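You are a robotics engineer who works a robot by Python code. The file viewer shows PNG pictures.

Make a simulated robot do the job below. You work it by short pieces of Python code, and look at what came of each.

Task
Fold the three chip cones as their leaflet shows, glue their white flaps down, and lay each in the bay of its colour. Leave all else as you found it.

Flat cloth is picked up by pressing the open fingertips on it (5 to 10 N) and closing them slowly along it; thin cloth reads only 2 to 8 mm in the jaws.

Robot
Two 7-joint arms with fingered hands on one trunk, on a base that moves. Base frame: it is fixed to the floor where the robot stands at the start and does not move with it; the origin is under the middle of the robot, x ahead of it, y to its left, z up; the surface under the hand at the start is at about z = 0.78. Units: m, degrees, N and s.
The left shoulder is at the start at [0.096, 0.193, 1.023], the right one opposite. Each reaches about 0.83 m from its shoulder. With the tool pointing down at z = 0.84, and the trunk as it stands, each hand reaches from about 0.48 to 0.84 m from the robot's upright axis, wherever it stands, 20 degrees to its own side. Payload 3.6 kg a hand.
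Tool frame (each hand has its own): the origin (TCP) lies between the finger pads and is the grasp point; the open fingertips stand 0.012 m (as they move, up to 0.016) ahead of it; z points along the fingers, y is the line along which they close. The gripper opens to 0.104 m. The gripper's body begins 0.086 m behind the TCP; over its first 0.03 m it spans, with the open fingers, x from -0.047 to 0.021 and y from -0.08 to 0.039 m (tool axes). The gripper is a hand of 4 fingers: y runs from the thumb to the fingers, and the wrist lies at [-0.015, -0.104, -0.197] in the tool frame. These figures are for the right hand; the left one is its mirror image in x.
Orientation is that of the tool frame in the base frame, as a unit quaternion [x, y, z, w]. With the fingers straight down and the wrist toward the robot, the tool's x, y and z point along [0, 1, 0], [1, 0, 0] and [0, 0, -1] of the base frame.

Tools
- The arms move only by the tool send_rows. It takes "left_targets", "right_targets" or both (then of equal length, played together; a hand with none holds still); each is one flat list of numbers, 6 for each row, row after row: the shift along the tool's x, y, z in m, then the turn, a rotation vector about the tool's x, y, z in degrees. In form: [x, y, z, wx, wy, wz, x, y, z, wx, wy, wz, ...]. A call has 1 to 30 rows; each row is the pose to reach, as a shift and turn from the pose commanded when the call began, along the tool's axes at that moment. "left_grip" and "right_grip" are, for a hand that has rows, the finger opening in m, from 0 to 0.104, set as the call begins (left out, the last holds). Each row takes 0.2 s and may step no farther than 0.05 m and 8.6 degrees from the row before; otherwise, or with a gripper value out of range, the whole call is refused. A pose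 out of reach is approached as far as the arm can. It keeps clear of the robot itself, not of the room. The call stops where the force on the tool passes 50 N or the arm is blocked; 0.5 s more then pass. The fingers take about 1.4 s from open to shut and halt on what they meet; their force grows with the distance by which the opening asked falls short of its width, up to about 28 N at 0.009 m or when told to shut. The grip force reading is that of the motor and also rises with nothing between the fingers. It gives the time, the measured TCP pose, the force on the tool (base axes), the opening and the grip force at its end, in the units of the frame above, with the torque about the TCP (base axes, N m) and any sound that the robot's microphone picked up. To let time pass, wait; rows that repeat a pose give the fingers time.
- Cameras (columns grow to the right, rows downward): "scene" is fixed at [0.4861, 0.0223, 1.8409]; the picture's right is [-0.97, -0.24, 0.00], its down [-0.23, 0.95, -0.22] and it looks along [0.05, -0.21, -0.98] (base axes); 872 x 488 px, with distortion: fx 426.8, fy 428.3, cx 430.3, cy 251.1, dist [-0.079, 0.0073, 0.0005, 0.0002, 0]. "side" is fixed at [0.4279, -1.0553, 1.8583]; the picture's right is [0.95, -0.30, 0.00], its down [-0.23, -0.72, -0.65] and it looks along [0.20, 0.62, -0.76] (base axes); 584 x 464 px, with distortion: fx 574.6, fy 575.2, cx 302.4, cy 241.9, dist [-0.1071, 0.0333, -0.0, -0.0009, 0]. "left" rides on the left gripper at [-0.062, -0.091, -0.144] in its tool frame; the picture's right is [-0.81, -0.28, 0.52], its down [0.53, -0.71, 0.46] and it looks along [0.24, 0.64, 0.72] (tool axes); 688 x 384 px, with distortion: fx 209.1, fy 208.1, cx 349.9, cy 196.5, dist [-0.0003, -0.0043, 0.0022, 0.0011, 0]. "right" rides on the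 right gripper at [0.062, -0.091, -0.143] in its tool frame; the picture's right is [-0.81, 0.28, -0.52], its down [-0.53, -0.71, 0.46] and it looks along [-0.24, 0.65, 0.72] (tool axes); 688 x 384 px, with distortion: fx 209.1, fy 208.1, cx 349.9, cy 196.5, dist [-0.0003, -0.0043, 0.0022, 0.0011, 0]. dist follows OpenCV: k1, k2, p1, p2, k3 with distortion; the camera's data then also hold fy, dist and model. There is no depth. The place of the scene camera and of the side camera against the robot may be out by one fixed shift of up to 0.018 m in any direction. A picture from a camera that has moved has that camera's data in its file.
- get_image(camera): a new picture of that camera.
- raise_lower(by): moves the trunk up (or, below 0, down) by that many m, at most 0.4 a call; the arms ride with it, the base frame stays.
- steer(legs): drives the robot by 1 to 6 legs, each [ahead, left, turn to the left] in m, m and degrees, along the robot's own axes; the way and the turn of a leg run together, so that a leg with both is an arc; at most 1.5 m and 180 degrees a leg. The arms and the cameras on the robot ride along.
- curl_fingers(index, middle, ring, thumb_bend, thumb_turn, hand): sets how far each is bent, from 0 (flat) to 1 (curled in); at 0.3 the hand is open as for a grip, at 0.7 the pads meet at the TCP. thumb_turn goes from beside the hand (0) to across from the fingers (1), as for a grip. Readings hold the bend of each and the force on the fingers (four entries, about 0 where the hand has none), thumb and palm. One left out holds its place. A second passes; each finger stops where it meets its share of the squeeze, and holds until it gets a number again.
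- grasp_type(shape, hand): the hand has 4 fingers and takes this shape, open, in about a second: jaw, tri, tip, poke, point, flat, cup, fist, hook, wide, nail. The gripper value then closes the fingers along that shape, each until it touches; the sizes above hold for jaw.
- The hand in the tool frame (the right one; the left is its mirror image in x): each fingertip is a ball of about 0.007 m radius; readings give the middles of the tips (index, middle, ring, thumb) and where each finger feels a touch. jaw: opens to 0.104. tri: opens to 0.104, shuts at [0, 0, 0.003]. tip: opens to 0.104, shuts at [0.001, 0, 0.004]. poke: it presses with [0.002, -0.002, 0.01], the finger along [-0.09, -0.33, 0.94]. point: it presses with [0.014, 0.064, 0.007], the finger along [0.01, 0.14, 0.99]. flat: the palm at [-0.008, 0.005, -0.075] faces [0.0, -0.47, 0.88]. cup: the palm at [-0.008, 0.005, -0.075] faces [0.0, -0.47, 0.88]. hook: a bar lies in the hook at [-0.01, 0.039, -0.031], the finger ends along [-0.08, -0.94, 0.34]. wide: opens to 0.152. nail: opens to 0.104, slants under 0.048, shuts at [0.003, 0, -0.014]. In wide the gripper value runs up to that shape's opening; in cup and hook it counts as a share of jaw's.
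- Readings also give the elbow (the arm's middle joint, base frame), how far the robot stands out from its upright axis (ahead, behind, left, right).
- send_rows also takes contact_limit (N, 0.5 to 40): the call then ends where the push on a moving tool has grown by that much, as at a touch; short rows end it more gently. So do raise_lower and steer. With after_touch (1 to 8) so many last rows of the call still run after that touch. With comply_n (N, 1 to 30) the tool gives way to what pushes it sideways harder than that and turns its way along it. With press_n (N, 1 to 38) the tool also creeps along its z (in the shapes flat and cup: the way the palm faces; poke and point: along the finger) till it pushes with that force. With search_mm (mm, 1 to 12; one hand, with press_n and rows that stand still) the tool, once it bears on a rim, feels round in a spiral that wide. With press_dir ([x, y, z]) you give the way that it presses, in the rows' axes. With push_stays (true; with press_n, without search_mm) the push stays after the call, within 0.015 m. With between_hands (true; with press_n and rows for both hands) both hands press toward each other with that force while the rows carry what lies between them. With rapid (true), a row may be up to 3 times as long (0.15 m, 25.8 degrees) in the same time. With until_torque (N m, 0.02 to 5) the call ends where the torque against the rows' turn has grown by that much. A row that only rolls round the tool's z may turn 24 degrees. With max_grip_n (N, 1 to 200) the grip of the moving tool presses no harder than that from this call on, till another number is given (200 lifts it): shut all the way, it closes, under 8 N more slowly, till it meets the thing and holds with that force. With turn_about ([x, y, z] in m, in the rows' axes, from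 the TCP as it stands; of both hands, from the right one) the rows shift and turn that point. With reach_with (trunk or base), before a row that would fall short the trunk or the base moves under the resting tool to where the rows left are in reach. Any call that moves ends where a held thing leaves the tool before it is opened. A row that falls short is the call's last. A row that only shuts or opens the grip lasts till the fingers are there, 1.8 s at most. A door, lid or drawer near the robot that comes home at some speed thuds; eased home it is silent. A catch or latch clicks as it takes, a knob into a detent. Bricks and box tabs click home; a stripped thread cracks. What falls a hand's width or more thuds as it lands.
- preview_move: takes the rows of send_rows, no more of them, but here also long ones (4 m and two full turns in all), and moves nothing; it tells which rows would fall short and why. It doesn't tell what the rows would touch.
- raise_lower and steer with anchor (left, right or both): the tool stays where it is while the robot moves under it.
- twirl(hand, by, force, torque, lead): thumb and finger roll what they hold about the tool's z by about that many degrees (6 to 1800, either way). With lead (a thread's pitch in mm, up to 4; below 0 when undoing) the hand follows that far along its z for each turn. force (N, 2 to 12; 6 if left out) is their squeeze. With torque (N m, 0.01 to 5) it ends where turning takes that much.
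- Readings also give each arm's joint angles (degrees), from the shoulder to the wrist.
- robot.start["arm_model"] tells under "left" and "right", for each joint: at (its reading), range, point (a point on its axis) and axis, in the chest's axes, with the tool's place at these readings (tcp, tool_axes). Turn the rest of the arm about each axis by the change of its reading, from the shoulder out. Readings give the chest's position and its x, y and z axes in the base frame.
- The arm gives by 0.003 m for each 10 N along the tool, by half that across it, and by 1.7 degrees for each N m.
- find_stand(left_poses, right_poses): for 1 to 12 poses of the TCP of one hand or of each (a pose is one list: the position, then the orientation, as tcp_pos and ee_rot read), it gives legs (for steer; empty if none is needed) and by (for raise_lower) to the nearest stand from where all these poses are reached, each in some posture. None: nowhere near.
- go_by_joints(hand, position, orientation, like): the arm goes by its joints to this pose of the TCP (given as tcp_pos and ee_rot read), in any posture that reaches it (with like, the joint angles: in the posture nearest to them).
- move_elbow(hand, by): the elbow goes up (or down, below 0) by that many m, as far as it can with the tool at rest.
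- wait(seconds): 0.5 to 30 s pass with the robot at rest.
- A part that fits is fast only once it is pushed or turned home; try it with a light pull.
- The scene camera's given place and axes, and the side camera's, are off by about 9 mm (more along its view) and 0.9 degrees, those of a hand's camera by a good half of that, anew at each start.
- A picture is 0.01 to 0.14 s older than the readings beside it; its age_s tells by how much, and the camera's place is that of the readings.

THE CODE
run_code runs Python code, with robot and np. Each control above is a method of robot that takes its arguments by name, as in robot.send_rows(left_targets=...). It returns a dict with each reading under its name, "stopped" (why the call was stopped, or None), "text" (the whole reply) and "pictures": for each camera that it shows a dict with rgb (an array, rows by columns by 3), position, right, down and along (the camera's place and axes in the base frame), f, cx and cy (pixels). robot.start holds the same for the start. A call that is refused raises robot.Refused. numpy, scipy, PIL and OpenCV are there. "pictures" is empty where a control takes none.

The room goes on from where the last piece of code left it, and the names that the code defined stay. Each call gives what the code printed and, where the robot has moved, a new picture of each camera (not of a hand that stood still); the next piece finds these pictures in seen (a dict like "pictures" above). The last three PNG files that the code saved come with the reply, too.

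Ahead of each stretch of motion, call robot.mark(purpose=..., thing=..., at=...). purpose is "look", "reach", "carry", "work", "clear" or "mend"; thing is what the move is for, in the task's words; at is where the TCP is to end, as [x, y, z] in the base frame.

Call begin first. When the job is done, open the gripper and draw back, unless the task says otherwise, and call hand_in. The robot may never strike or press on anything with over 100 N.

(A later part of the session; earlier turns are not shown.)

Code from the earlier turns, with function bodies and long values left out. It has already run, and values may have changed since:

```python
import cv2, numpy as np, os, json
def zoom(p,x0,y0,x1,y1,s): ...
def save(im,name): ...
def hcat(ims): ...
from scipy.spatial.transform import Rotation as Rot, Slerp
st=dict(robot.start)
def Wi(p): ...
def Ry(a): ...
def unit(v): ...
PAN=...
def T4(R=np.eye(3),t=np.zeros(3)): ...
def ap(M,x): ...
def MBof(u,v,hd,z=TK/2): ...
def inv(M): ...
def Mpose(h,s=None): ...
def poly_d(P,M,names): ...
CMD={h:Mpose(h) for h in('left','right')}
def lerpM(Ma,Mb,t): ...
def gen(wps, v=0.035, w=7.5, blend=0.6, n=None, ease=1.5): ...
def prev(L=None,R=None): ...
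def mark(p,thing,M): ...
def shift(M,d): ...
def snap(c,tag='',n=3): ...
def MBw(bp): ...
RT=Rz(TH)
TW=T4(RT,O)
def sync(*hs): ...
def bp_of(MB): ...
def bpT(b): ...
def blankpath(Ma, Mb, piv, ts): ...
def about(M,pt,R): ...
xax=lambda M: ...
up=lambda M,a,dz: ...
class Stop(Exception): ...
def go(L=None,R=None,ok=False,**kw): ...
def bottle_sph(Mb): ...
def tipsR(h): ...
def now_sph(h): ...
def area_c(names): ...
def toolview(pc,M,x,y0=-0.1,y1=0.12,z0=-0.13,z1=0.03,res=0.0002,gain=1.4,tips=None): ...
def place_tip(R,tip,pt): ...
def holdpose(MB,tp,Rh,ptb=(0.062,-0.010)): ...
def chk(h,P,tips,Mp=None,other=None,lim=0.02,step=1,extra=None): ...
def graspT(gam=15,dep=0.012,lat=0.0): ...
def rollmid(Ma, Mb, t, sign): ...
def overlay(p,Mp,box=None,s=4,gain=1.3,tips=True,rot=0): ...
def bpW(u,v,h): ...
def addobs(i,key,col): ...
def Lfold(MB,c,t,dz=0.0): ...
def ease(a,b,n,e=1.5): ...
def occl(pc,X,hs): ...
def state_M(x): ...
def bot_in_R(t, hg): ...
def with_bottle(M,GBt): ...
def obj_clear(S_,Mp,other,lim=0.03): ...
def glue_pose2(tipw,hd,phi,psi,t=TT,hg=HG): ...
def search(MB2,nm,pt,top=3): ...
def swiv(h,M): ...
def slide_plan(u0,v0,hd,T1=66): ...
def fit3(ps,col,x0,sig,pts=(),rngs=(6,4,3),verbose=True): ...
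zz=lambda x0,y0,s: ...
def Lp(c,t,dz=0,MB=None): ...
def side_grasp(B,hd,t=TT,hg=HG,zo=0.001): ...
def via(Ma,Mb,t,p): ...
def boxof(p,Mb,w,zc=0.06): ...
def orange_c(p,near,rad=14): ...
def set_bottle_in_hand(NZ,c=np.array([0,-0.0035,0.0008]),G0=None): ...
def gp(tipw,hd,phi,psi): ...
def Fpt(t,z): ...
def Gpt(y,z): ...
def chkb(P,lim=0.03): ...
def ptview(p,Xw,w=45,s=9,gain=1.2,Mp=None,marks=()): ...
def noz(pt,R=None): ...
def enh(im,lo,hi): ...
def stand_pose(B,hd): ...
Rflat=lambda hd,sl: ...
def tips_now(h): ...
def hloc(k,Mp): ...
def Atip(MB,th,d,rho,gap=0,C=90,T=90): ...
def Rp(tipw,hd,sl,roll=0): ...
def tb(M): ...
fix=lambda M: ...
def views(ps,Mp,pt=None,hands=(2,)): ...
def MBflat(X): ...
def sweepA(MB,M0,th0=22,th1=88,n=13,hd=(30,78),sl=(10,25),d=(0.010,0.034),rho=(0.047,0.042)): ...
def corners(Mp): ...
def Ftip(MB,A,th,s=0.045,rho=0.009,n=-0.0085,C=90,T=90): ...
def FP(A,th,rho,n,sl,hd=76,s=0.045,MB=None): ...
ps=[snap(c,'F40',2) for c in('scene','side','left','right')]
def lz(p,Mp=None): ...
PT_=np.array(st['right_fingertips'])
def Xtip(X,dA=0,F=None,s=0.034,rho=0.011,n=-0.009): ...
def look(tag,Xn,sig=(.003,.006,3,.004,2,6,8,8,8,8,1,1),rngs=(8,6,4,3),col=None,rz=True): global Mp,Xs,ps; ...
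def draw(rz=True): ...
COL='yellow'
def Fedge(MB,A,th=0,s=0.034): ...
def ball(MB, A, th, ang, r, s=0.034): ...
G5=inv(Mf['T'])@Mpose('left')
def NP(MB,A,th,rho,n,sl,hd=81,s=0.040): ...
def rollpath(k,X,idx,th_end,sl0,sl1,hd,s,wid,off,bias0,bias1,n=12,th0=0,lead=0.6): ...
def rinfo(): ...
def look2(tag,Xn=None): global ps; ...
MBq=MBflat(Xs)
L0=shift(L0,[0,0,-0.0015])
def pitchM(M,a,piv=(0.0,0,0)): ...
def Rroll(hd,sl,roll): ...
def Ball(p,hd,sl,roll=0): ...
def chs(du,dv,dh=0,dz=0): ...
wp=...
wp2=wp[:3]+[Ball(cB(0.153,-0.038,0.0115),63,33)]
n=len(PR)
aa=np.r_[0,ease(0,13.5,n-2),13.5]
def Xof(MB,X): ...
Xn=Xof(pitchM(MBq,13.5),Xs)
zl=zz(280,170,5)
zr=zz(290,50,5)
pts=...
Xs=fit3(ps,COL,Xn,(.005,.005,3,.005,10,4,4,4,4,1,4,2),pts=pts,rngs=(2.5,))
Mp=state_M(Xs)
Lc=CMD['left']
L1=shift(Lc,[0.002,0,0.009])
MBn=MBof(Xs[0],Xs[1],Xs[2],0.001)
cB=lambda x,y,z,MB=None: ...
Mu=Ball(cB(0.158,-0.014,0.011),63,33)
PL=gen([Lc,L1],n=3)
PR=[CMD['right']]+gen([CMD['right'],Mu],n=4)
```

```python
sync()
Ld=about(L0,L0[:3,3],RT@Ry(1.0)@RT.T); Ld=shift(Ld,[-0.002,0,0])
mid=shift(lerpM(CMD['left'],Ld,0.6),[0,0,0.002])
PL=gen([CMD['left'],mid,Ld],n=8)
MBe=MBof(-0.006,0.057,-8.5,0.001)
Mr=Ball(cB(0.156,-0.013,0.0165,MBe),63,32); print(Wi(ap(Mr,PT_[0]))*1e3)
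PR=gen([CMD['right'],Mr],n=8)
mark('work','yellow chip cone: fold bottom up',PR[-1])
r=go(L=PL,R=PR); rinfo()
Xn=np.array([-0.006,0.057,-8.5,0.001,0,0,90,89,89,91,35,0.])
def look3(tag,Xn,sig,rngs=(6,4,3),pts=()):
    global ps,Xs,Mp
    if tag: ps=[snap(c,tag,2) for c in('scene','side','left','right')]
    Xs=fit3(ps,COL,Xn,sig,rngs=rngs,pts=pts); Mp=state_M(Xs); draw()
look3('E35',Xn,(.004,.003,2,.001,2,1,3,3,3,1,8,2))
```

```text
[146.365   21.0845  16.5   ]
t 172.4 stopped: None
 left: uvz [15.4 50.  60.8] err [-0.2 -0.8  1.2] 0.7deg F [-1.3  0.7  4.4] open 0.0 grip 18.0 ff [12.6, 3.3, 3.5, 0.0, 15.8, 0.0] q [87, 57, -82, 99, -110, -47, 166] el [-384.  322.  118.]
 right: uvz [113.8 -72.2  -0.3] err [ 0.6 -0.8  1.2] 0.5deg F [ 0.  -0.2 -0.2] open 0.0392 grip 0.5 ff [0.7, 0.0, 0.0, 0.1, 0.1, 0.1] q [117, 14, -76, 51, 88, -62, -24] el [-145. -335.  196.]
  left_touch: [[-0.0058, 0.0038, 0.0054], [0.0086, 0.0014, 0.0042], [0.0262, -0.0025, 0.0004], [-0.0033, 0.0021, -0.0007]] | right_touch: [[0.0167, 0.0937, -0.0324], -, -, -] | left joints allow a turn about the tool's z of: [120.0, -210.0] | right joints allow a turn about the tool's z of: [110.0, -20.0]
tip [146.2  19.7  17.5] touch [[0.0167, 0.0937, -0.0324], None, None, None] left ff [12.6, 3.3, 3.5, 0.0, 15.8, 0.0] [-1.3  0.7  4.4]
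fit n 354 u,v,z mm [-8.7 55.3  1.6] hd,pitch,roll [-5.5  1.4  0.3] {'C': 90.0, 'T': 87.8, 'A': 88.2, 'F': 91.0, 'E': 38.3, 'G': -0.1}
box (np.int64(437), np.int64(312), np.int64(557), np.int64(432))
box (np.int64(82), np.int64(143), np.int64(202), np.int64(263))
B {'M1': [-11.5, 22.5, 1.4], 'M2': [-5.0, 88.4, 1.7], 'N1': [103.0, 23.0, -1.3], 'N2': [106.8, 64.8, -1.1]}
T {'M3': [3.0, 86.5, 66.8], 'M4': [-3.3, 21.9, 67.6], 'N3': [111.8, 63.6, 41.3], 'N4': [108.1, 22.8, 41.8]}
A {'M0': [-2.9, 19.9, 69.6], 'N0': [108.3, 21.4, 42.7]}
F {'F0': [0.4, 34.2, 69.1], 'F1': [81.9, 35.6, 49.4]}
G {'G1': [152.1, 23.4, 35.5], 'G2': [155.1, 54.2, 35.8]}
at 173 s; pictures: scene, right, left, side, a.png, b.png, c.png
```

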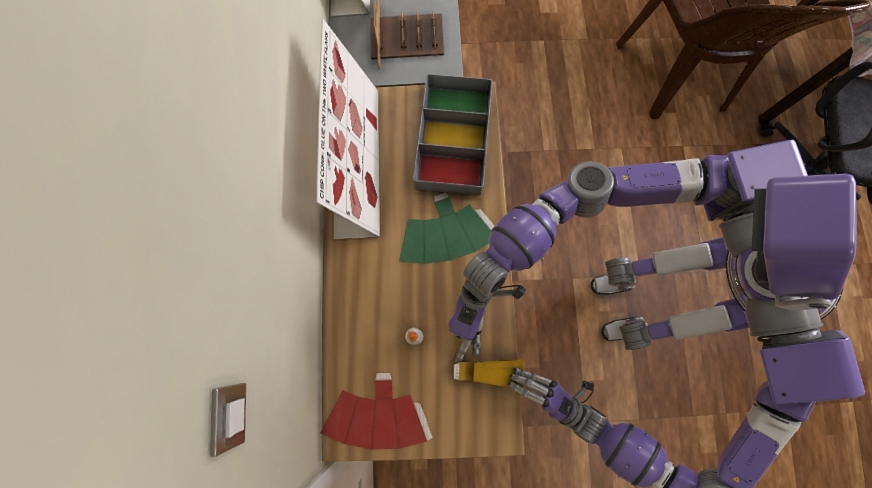

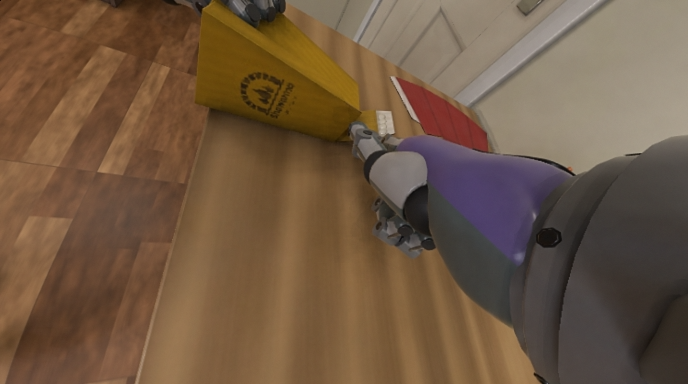

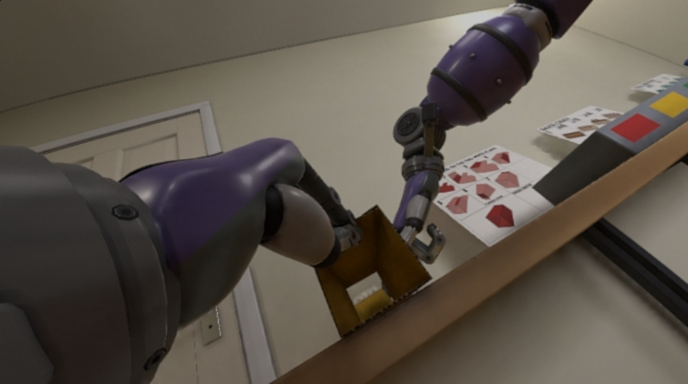

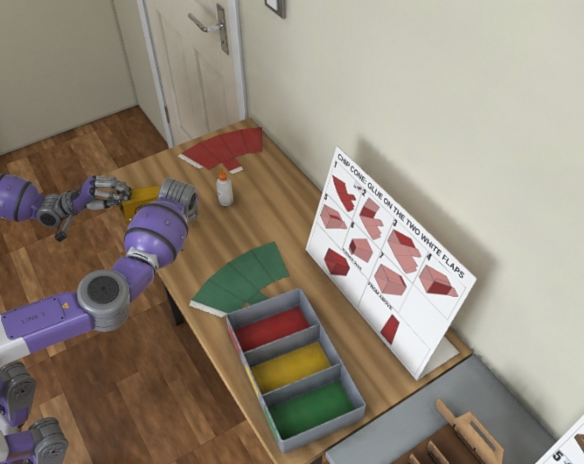

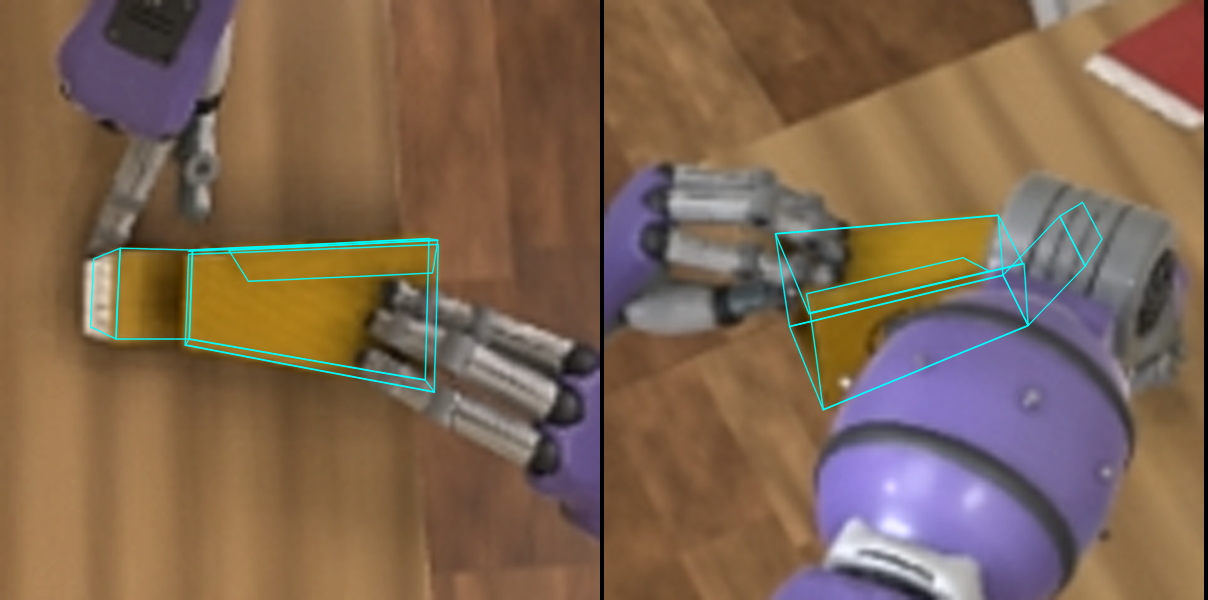

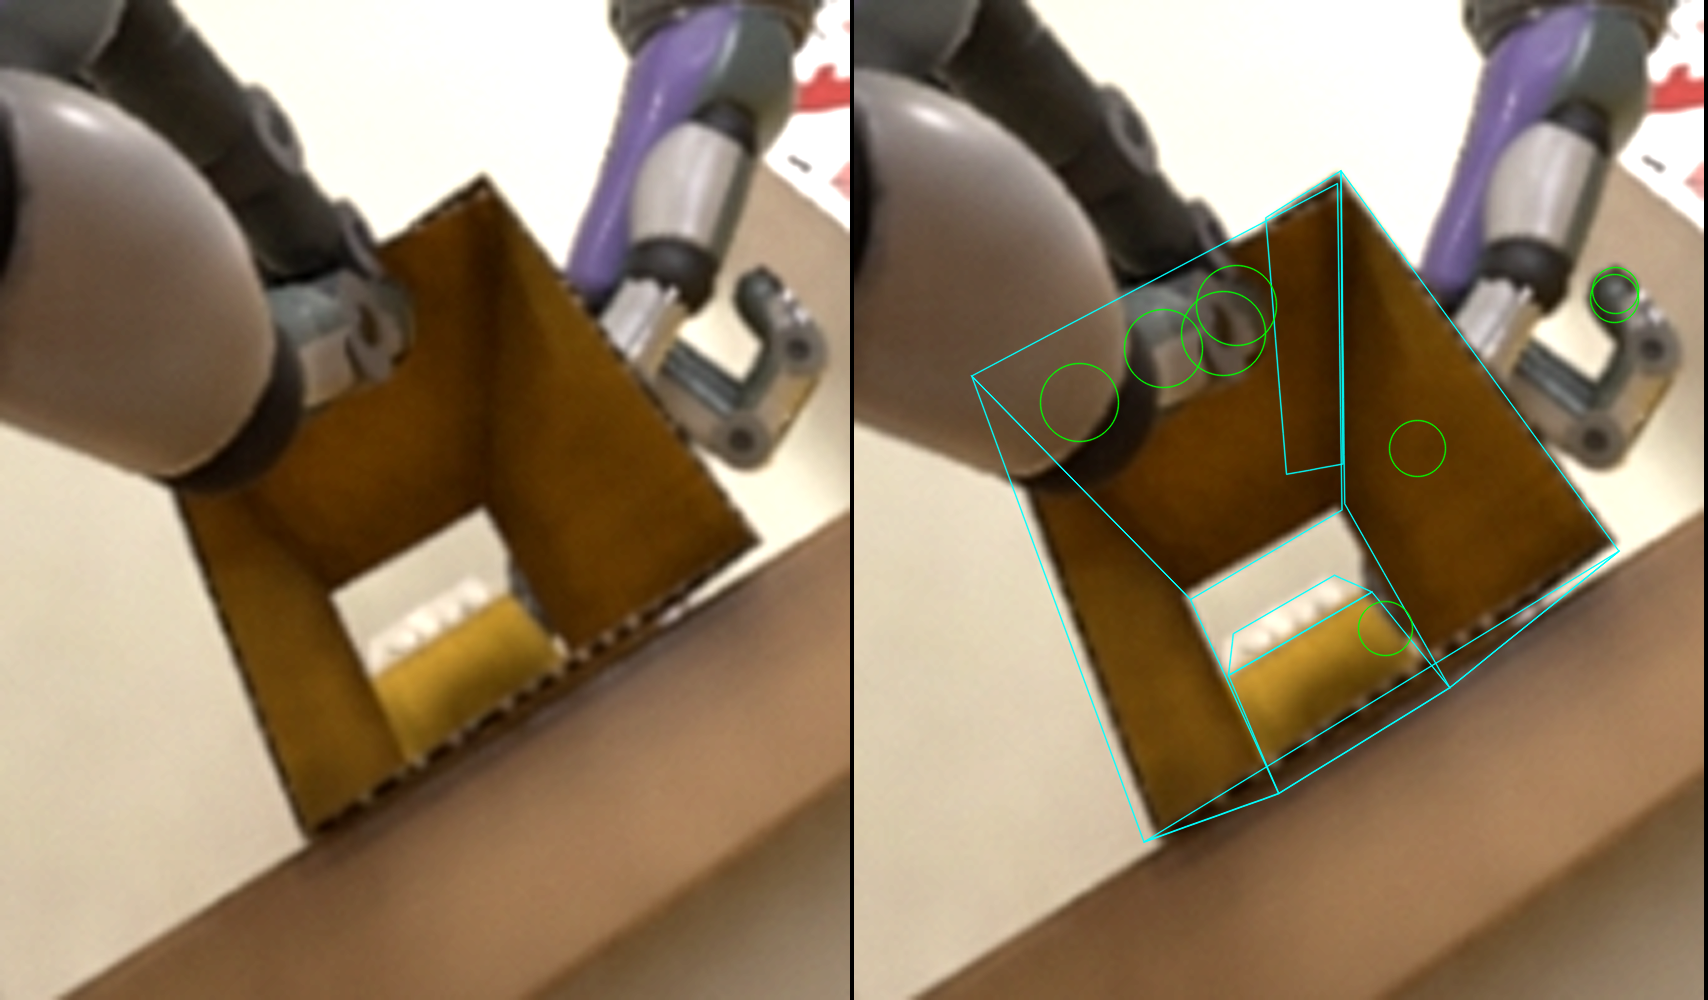

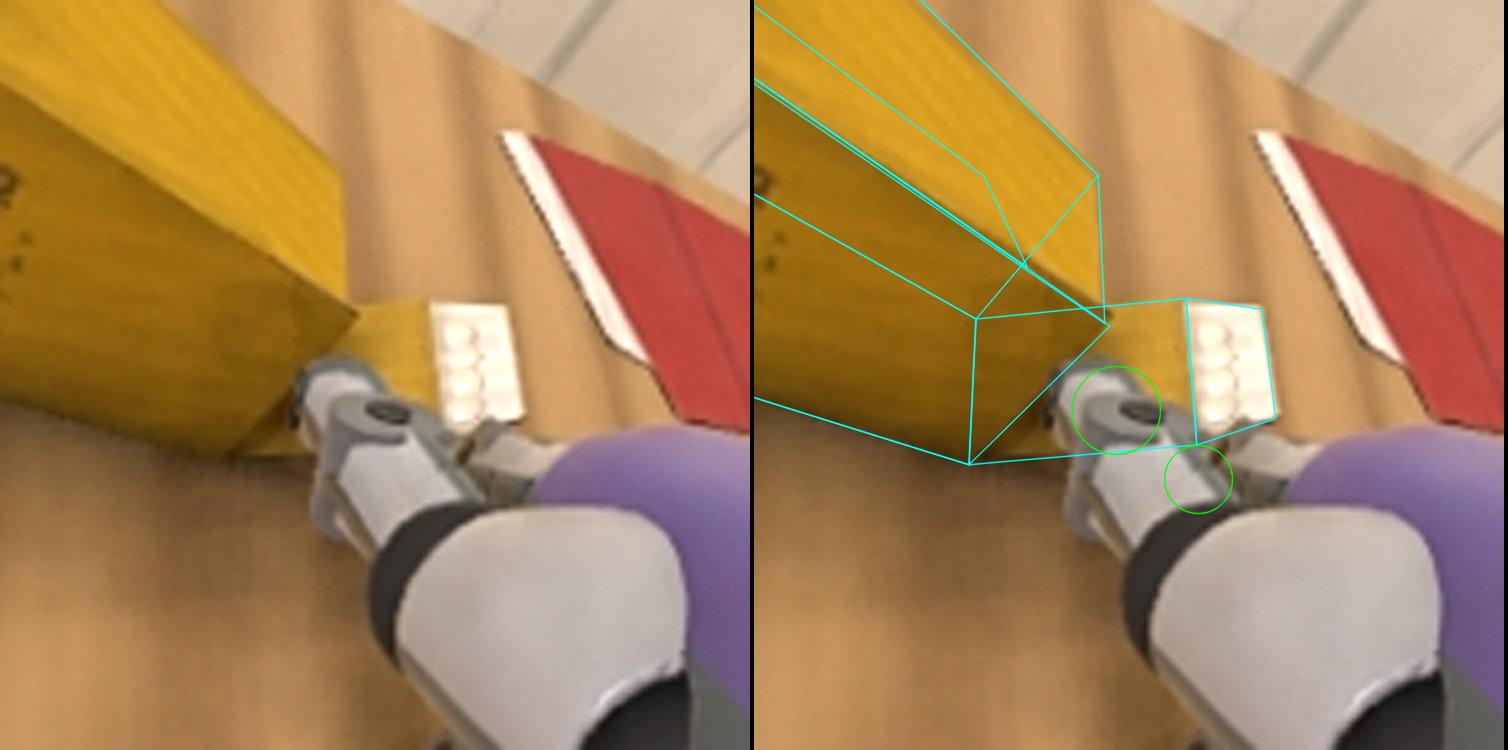

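```python
zl=zz(280,170,5); zr=zz(290,50,5)
pts=[(2,'B','M2',zl(308,836)),(2,'B','M1',zl(762,541)),(2,'C','N3',zl(330,595)),(2,'T','N4',zl(483,506)),(2,'A','M0',zl(485,173)),
(3,'B','N1',zr(226,458)),(3,'A','N0',zr(358,312)),(3,'G','G1',zr(526,415)),(3,'G','G2',zr(506,305)),(3,'E','E2',zr(430,301))]
look3(None,Xn,(.004,.003,3,.0007,.4,.5,3,3,3,1,8,2),rngs=(2.5,),pts=pts)
FD=unit(np.array([0,0.88,0.47])); FB=np.array([0,0.47,-0.88])
def fing(M):
    a=np.arange(0,0.045,0.002); C=PT_[0]-a[:,None]*FD; b=a[a>=0.009]; C2=PT_[0]-b[:,None]*FD+0.0035*FB
    C3=np.array([PT_[0]+0.0068*FD+0.0019*FB+[q,0,0] for q in(-0.0035,0,0.0035)])
    return ap(M,np.vstack([C,C2,C3])),np.r_[np.full(len(C),0.0066),np.full(len(C2),0.007),np.full(3,0.0007)]
def gapEG(M,Mp):
    C,r=fing(M); return min((poly_d(C,Mp[k],PAN[k])-r).min() for k in'EG')-0.0007
print('gap now',gapEG(Mpose('right'),Mp)*1e3, (ap(inv(Mp['E']),ap(Mpose('right'),PT_[0]))*1e3).round(1))
```

```text
fit n 307 u,v,z mm [-8.7 53.8  1.4] hd,pitch,roll [-4.4  0.6 -0.3] {'C': 90.9, 'T': 87.9, 'A': 88.9, 'F': 91.1, 'E': 35.0, 'G': 0.5}
box (np.int64(438), np.int64(312), np.int64(558), np.int64(432))
box (np.int64(82), np.int64(143), np.int64(202), np.int64(263))
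B {'M1': [-10.9, 20.9, 1.6], 'M2': [-5.6, 87.0, 1.2], 'N1': [103.6, 23.7, 0.3], 'N2': [106.6, 65.5, 0.1]}
T {'M3': [1.4, 85.0, 66.4], 'M4': [-3.7, 20.3, 66.8], 'N3': [111.1, 64.2, 42.5], 'N4': [108.1, 23.3, 42.7]}
A {'M0': [-3.0, 20.2, 69.9], 'N0': [108.4, 23.2, 44.4]}
F {'F0': [-0.0, 34.5, 69.1], 'F1': [81.7, 37.0, 50.4]}
G {'G1': [154.3, 25.2, 34.9], 'G2': [156.7, 56.1, 34.8]}
gap now -1.443743440868269 [159.5 -21.3  -9.8]
at 173 s; pictures: a.png, b.png, c.png
```

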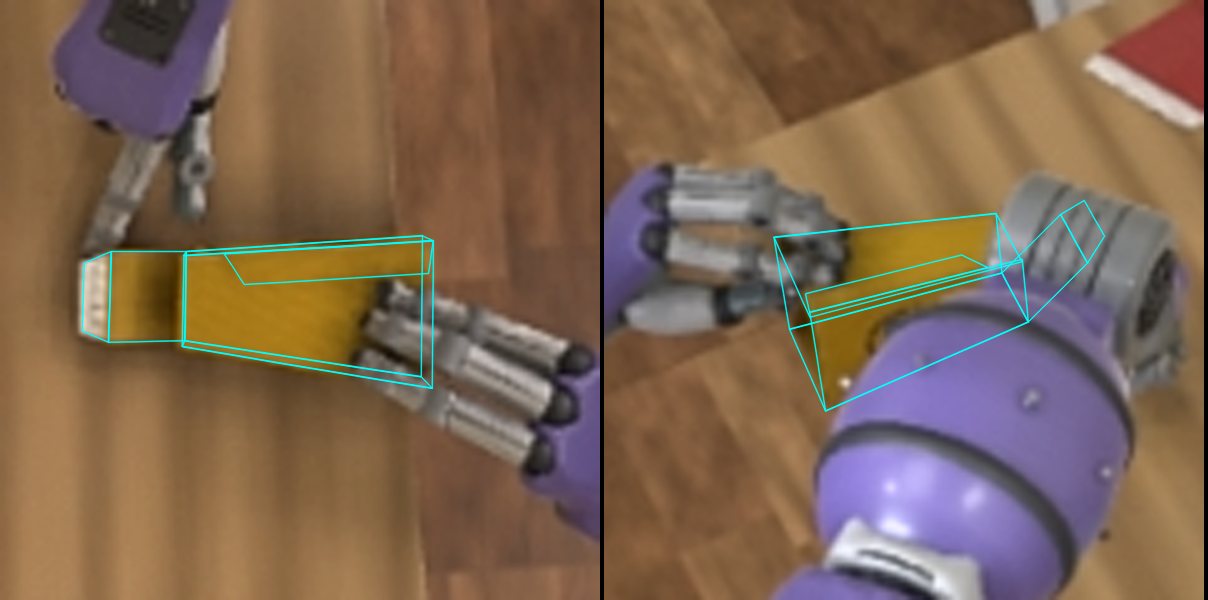

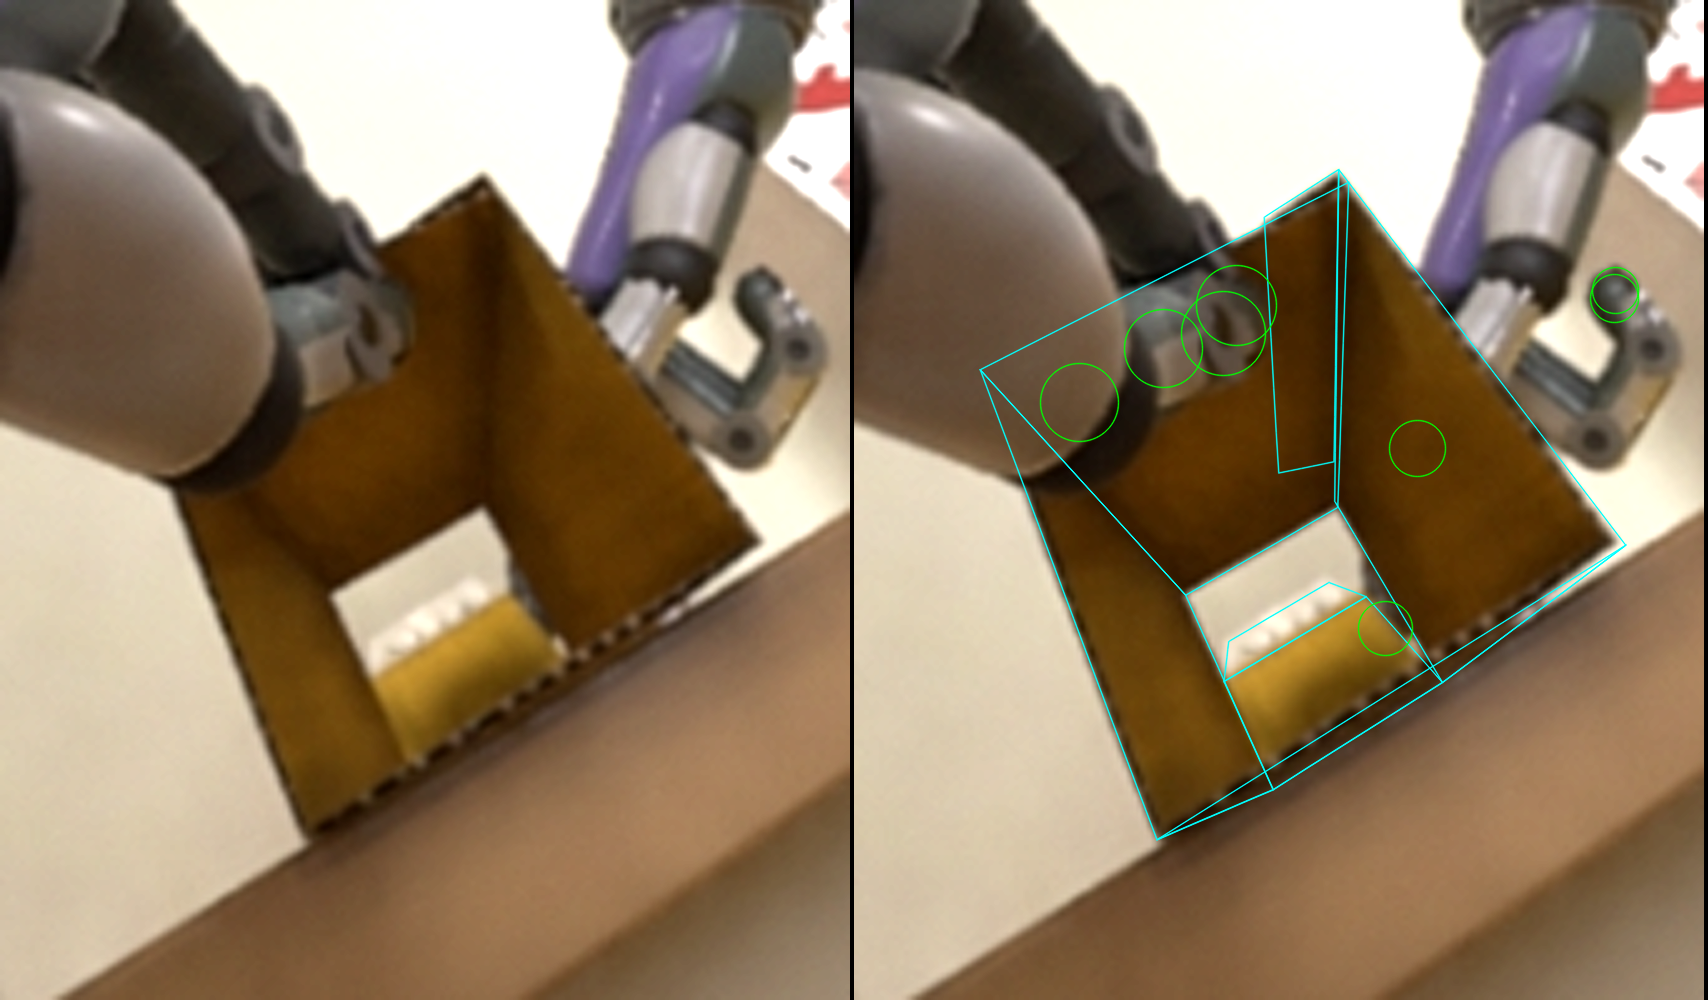

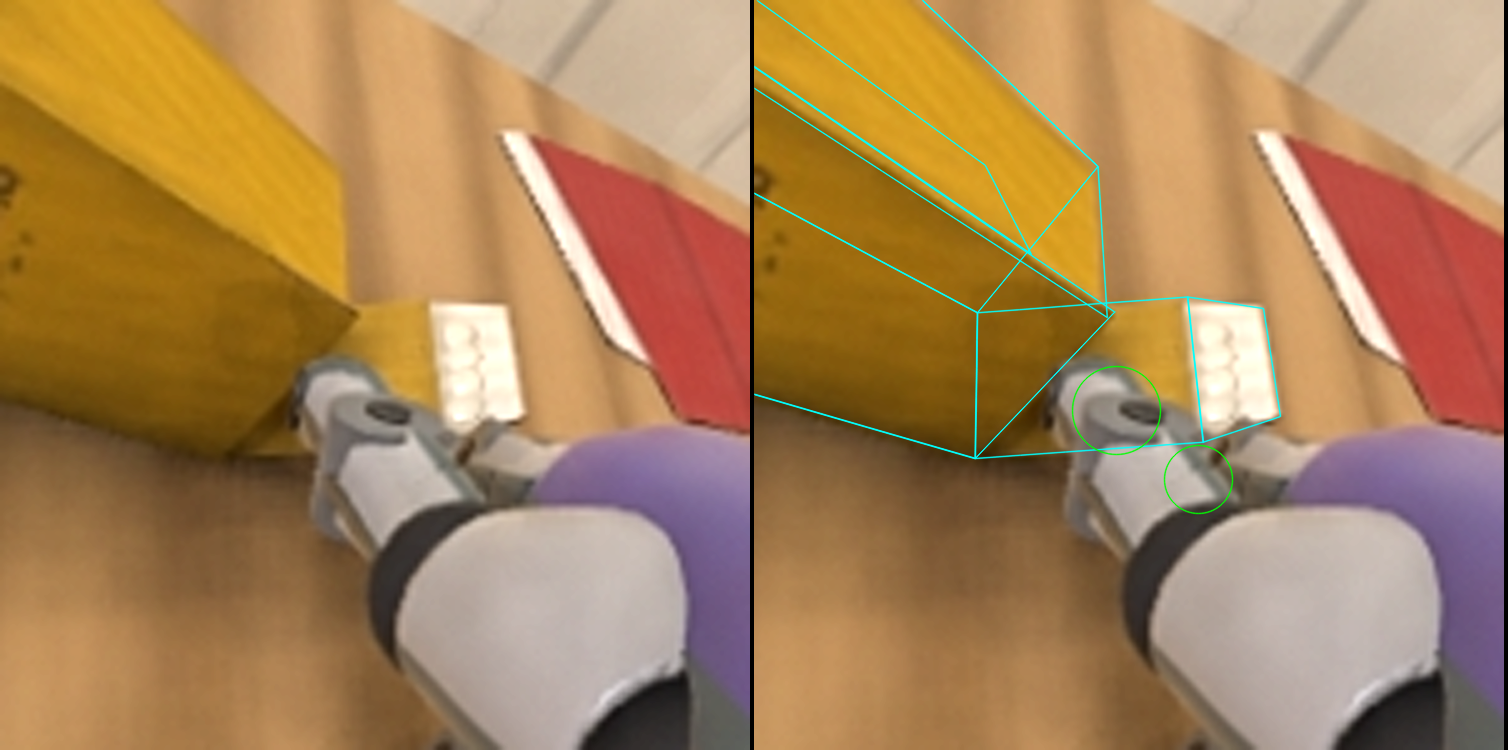

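```python
from scipy.optimize import brentq
def Epose(X,E,rho,y,hd,sl,roll,gap=0.0,G=0,dz=-0.001):
    Y=X.copy(); Y[10]=E; Y[11]=G; Mq=state_M(Y)
    f=lambda n: Ball(ap(Mq['E'],[0.1142+rho,y,n]),hd,sl,roll)
    n=brentq(lambda n: gapEG(f(n),Mq)-gap,-0.04,-0.003); return shift(f(n),[0,0,dz]),n
sync('right'); Xe=Xs.copy()
keys=[(35,0.052,-0.019,63,30,3,0.001),(35,0.058,-0.011,64,27,7,0.001),(44,0.0605,-0.007,65,25,11,0),(58,0.062,-0.006,68,24,14,0),(72,0.063,-0.006,70,23,15,0),(85,0.0635,-0.006,72,22,15,0)]
wp=[CMD['right']]
for k in keys:
    M,n=Epose(Xe,*k); wp.append(M); Y=Xe.copy(); Y[10]=k[0]; e=ap(state_M(Y)['G'],[0.1755,k[2],0]); print(k[0],round(n*1e3,1),(Wi(ap(M,PT_[0]))*1e3).round(1),'edge',(Wi(e)*1e3).round(1))
P=gen(wp,v=0.0065,w=3); print(len(P))
Y=Xe.copy(); Y[10]=0
chk('right',P,PT_,Mp=state_M(Y),other=now_sph('left')); prev(R=P);
```

```text
35 -14.3 [154.6  22.2  16.8] edge [154.1  22.2  34.9]
35 -17.8 [162.1  29.6  17.2] edge [154.7  30.2  34.9]
44 -16.8 [160.   33.8  28.5] edge [149.   34.7  42.4]
58 -13.1 [149.1  35.7  44.3] edge [137.6  36.5  51.9]
72 -10.2 [134.4  36.8  55.6] edge [124.1  37.5  58.3]
85 -8.1 [119.   37.9  61.6] edge [110.6  38.5  61.2]
14
right 14 rows margin 34 maxstep 3 (array([117.,  14., -75.,  50.,  88., -62., -24.]), array([117.,  17., -75.,  53., 106., -61., -28.]))
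    table:10(idx7@1) T:12(th8@3) A:11(th8@4) E:10(idx7@0) G:10(idx7@1)
preview: every row is in reach
right fingertips at the last pose, as now bent (base frame): [[0.415, 0.069, 0.84], [0.426, -0.04, 0.858], [0.441, -0.046, 0.859], [0.387, 0.031, 0.867]]
at 173 s; pictures: scene, side
```

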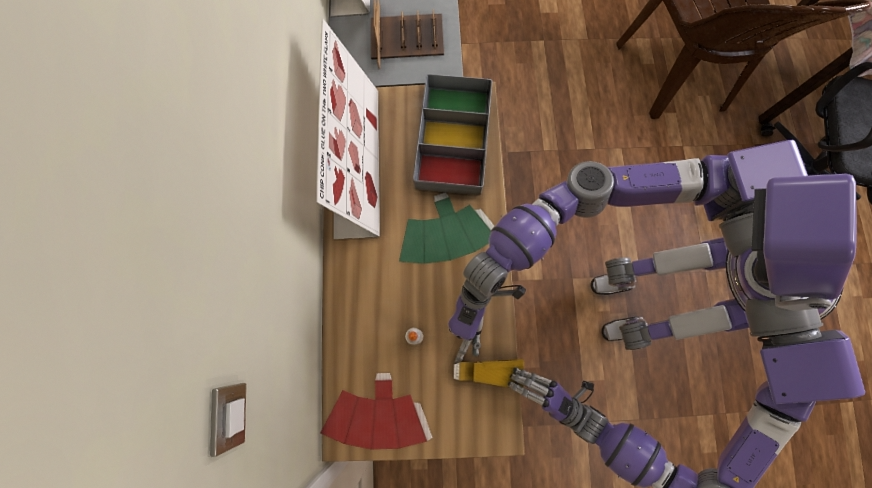

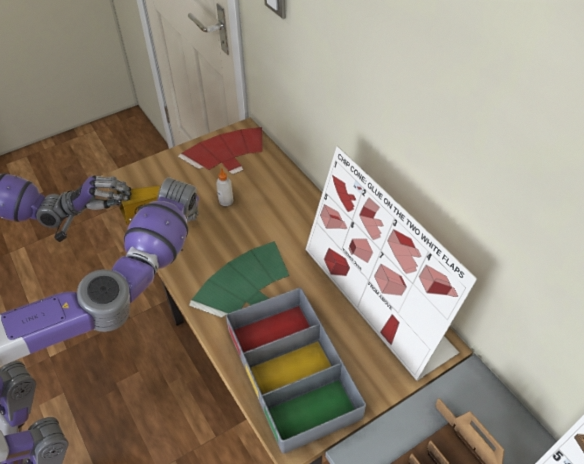

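```python
mark('work','yellow chip cone: fold bottom up',P[-1])
r=go(R=P); rinfo()
Xn=Xe.copy(); Xn[10]=84
look3('E84',Xn,(.003,.002,2,.001,2,1,3,3,3,1,4,5))
def rz(p,Mp=None,box=(320,70,430,170),s=7): return np.clip(zoom(p,*box,s)*1.4,0,255).astype(np.uint8) if Mp is None else overlay(p,Mp,box,s,1.4)
save(hcat([rz(ps[3]),rz(ps[3],Mp)]),'c.png')
```

```text
t 175.8 stopped: None
 right: uvz [ 85.  -48.8  25.7] err [-0.   0.3 -0.3] 0.5deg F [0.  0.  0.1] open 0.0392 grip 0.2 ff [0.2, 0.0, 0.0, 0.0, 0.0, 0.1] q [114, 16, -68, 52, 100, -64, -26] el [-145. -347.  183.]
  left_touch: [[-0.0061, 0.0042, 0.0051], [0.0089, 0.0011, 0.0027], [0.0268, -0.0031, 0.0016], [-0.0035, 0.0022, -0.0015]] | right joints allow a turn about the tool's z of: [120.0, -20.0]
tip [119.4  37.4  60.4] touch None left ff [12.0, 4.0, 3.6, 0.0, 16.4, 0.0] [ 0.4 -0.   3.8]
fit n 270 u,v,z mm [-9.  54.7  1.1] hd,pitch,roll [-3.6  1.3  0.4] {'C': 91.5, 'T': 90.0, 'A': 89.2, 'F': 91.1, 'E': 83.5, 'G': 0.5}
box (np.int64(438), np.int64(312), np.int64(558), np.int64(432))
box (np.int64(82), np.int64(143), np.int64(202), np.int64(263))
B {'M1': [-10.8, 21.8, 0.9], 'M2': [-6.4, 87.9, 1.4], 'N1': [103.7, 26.1, -1.6], 'N2': [106.1, 68.0, -1.3]}
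T {'M3': [1.2, 84.5, 66.4], 'M4': [-3.5, 19.8, 63.0], 'N3': [110.9, 65.8, 41.1], 'N4': [108.1, 25.0, 38.9]}
A {'M0': [-2.2, 20.4, 69.1], 'N0': [109.0, 25.2, 42.5]}
F {'F0': [0.6, 34.9, 68.4], 'F1': [82.1, 38.7, 48.8]}
G {'G1': [112.1, 30.2, 59.1], 'G2': [113.9, 61.1, 59.5]}
at 176 s; pictures: scene, right, side, a.png, b.png, c.png
```

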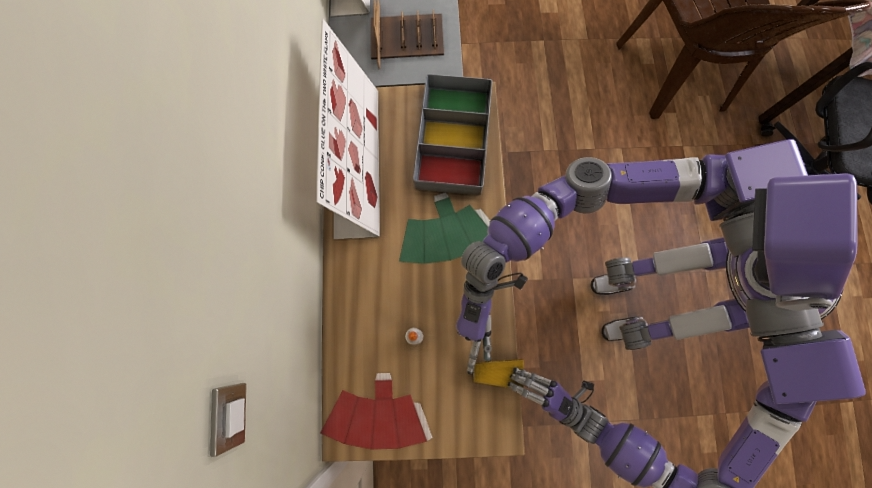

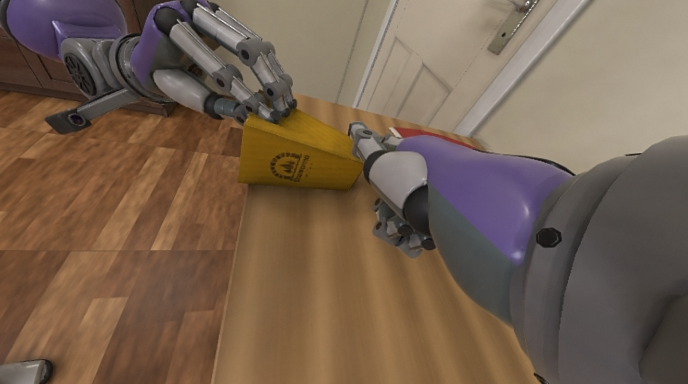

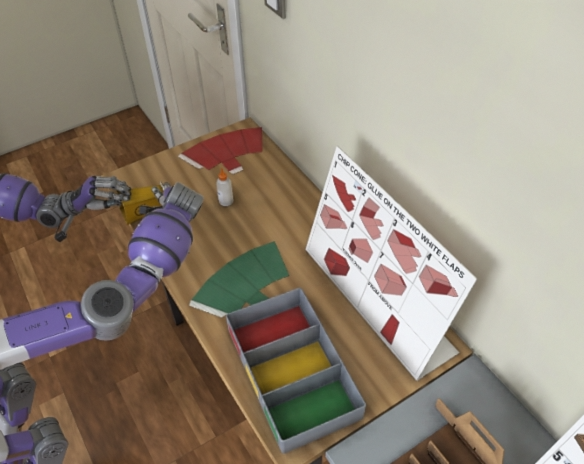

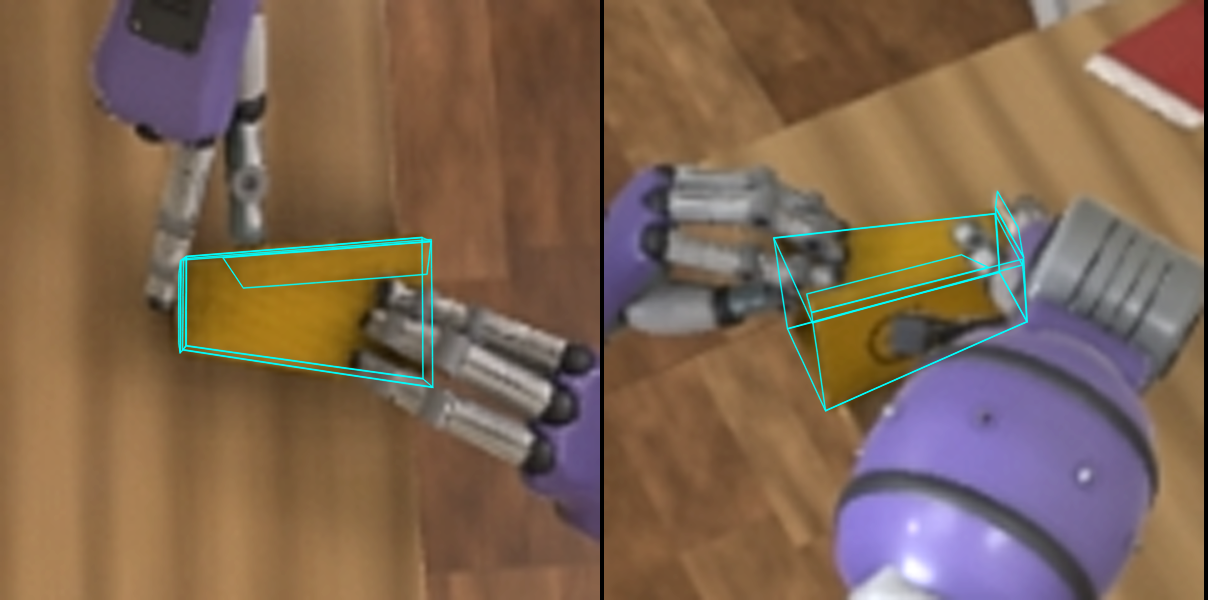

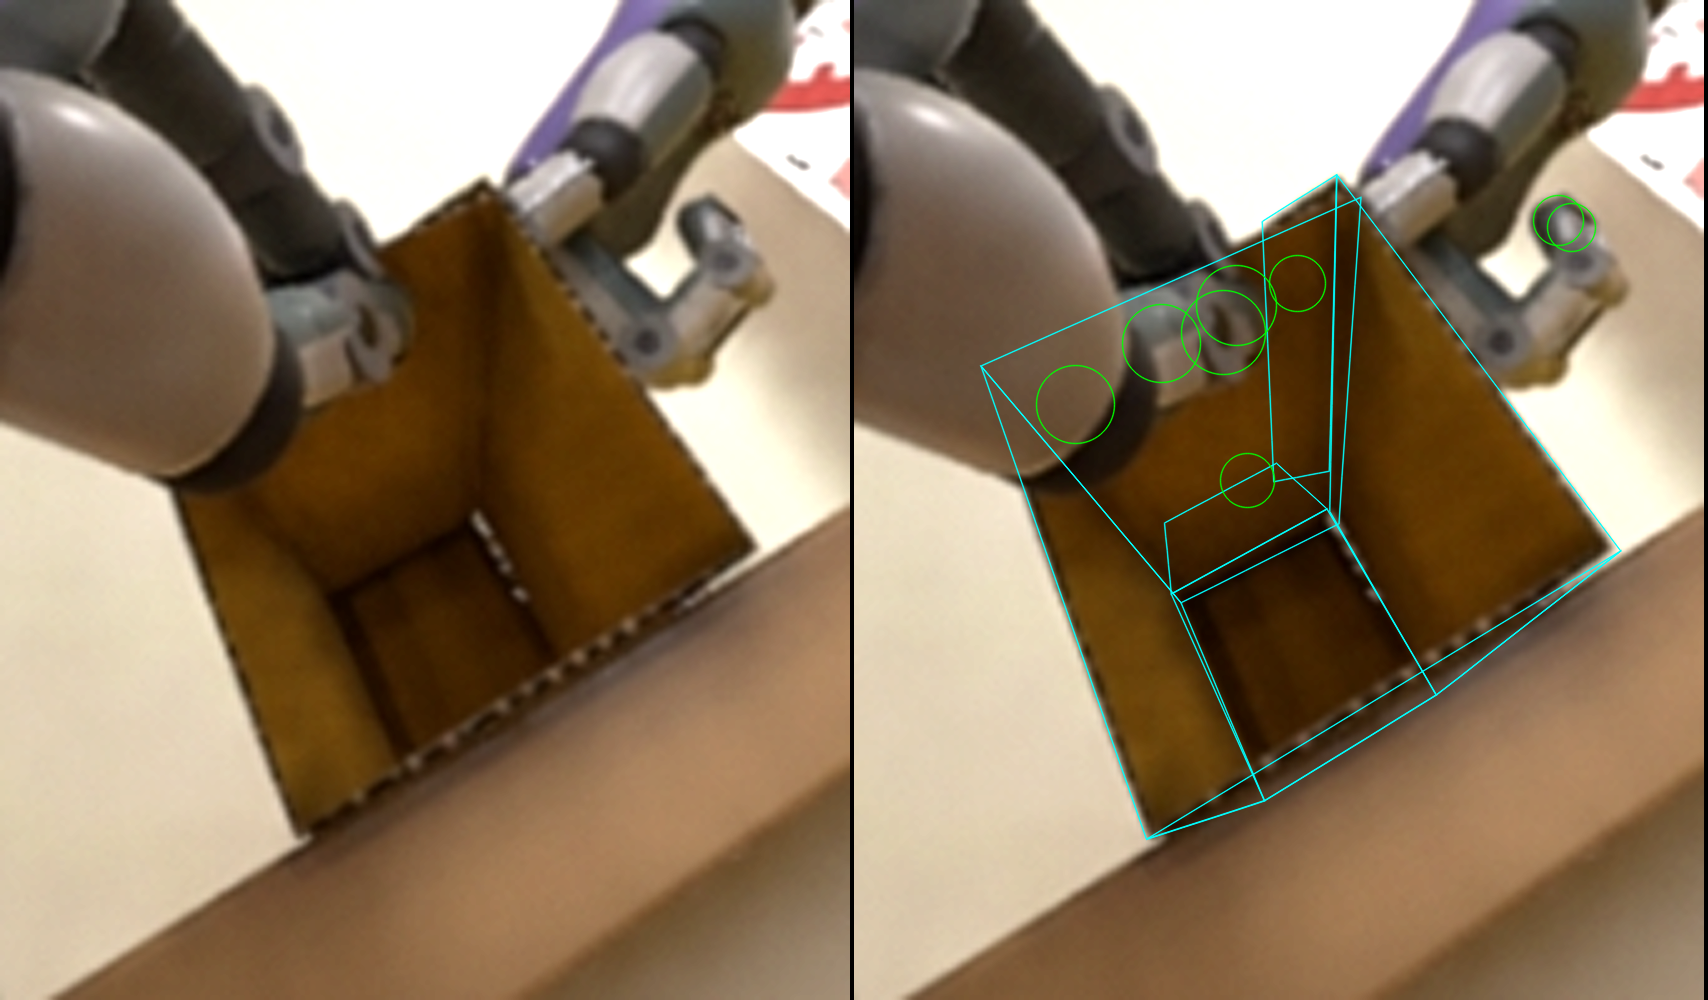

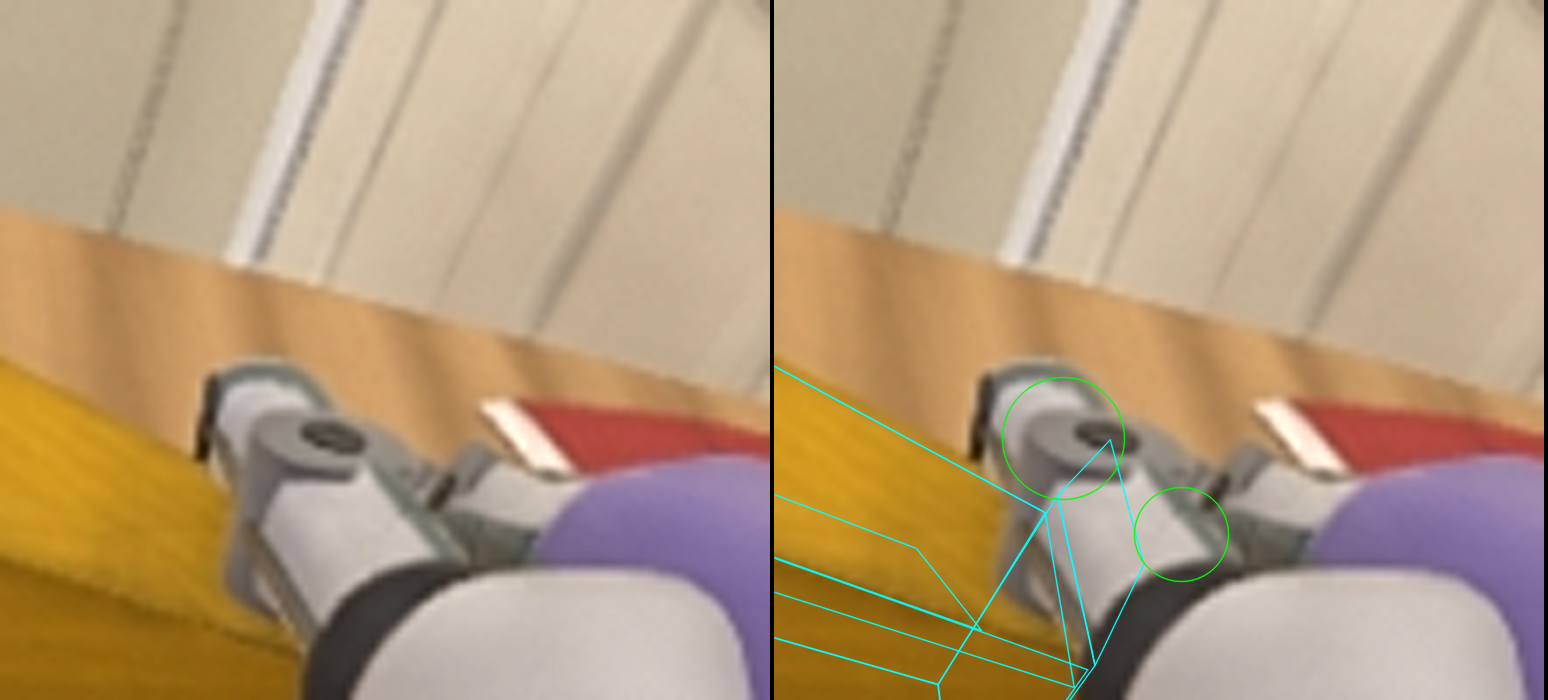

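```python
sync('right')
Xg=np.array([Xs[0]-0.0003,Xs[1],Xs[2],-0.0003,0,0,90,89,89,91,84.5,0])
def Gpath(X,R0,R1,s0=5,th_end=85,y=-0.007,n=11,bias0=(-0.001,-0.001),bias1=(-0.0005,-0.0012)):
    out=[]; MB=state_M(X)['B']; s=s0; Rp_=R0
    for t in ease(0,1,n):
        th=th_end*t; R=lerpM(T4(R0,np.zeros(3)),T4(R1,np.zeros(3)),1-(1-t)**1.4)[:3,:3]
        s+=-Rot.from_matrix(R@Rp_.T).as_rotvec(degrees=True)@MB[:3,1]; Rp_=R
        d=np.radians(s-(th+X[10]-90)); wid=0.0156
        rho,nn=(wid+0.0065*np.sin(d),-0.0007-0.0065*np.cos(d)) if d>0 else (wid+0.0065*d,-0.0072)
        Y=X.copy(); Y[11]=th; b=(np.array(bias0)*(1-t)+np.array(bias1)*t)*min(1,t*5)
        out.append(place_tip(R,PT_[0],ap(state_M(Y)['G'],[0.1598+rho,y,nn])+MB[:3,:3]@[b[0],0,b[1]]))
    print('final rho',rho,'s',s); return out
y0=ap(inv(state_M(Xg)['B']),ap(CMD['right'],PT_[0])); print(y0)
P=Gpath(Xg,CMD['right'][:3,:3],Rroll(78,36,-15),y=y0[1])
print([ (Wi(ap(M,PT_[0]))*1e3).round(1).tolist() for M in [CMD['right']]+P])
Y=Xg.copy(); Y[10]=0
chk('right',P,PT_,Mp=state_M(Y),other=now_sph('left'));
```

```text
[ 0.1298 -0.0084  0.0611]
final rho 0.009785461968899227 s 28.24638630763359
[[119.7, 38.1, 60.8], [116.2, 38.0, 61.1], [113.3, 38.2, 61.0], [110.6, 38.4, 60.7], [108.3, 38.5, 60.3], [106.3, 38.6, 59.6], [104.4, 38.7, 58.6], [102.8, 38.8, 57.5], [101.5, 38.9, 56.1], [100.5, 39.0, 54.7], [99.8, 39.0, 53.2], [99.7, 39.0, 52.7]]
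right 11 rows margin 35 maxstep 3 (array([114.,  17., -70.,  54., 100., -63., -26.]), array([121.,  12., -74.,  53.,  86., -70., -44.]))
    T:1(idx7@10) A:8(idx7@10) F:9(idx7@10)
at 176 s; pictures: none, as the robot has not moved
```

```python
mark('work','yellow chip cone: fold small white flap',P[-1])
r=go(R=P+[P[-1]]); rinfo()
Xn=Xg.copy(); Xn[11]=84
def look4(tag,Xn):
    global ps,Mp
    ps=[snap(c,tag,2) for c in('scene','side','left','right')]; Mp=state_M(Xn); c=ap(Mp['B'],[0.1,0,0.03])
    save(hcat([ptview(ps[0],c,30,13),ptview(ps[1],c,30,13)]),'a.png'); save(hcat([lz(ps[2]),lz(ps[2],Mp)]),'b.png')
    save(hcat([rz(ps[3],None,(290,90,410,200),6),rz(ps[3],Mp,(290,90,410,200),6)]),'c.png')
look4('G84',Xn)
```

```text
t 178.4 stopped: None
 right: uvz [107.8 -60.   45.9] err [-0.8  0.2 -0. ] 0.3deg F [-0.2  0.6  0.7] open 0.0398 grip 0.2 ff [1.1, 0.0, 0.1, 0.0, 0.0, 0.1] q [122, 12, -75, 53, 88, -69, -44] el [-143. -320.  224.]
  left_touch: [[-0.0062, 0.0044, 0.0042], [0.01, 0.0006, 0.0026], [0.0275, -0.0022, 0.0008], [-0.0046, 0.0024, -0.0012]] | right_touch: [[0.0143, 0.0978, -0.0217], -, -, -] | right joints allow a turn about the tool's z of: [140.0, -20.0]
tip [100.8  40.2  53.4] touch [[0.0143, 0.0978, -0.0217], None, None, None] left ff [12.1, 4.2, 3.8, 0.0, 17.1, 0.0] [-0.7  1.   3.2]
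box (np.int64(451), np.int64(342), np.int64(511), np.int64(402))
box (np.int64(125), np.int64(165), np.int64(185), np.int64(225))
at 178 s; pictures: scene, right, side, a.png, b.png, c.png
```

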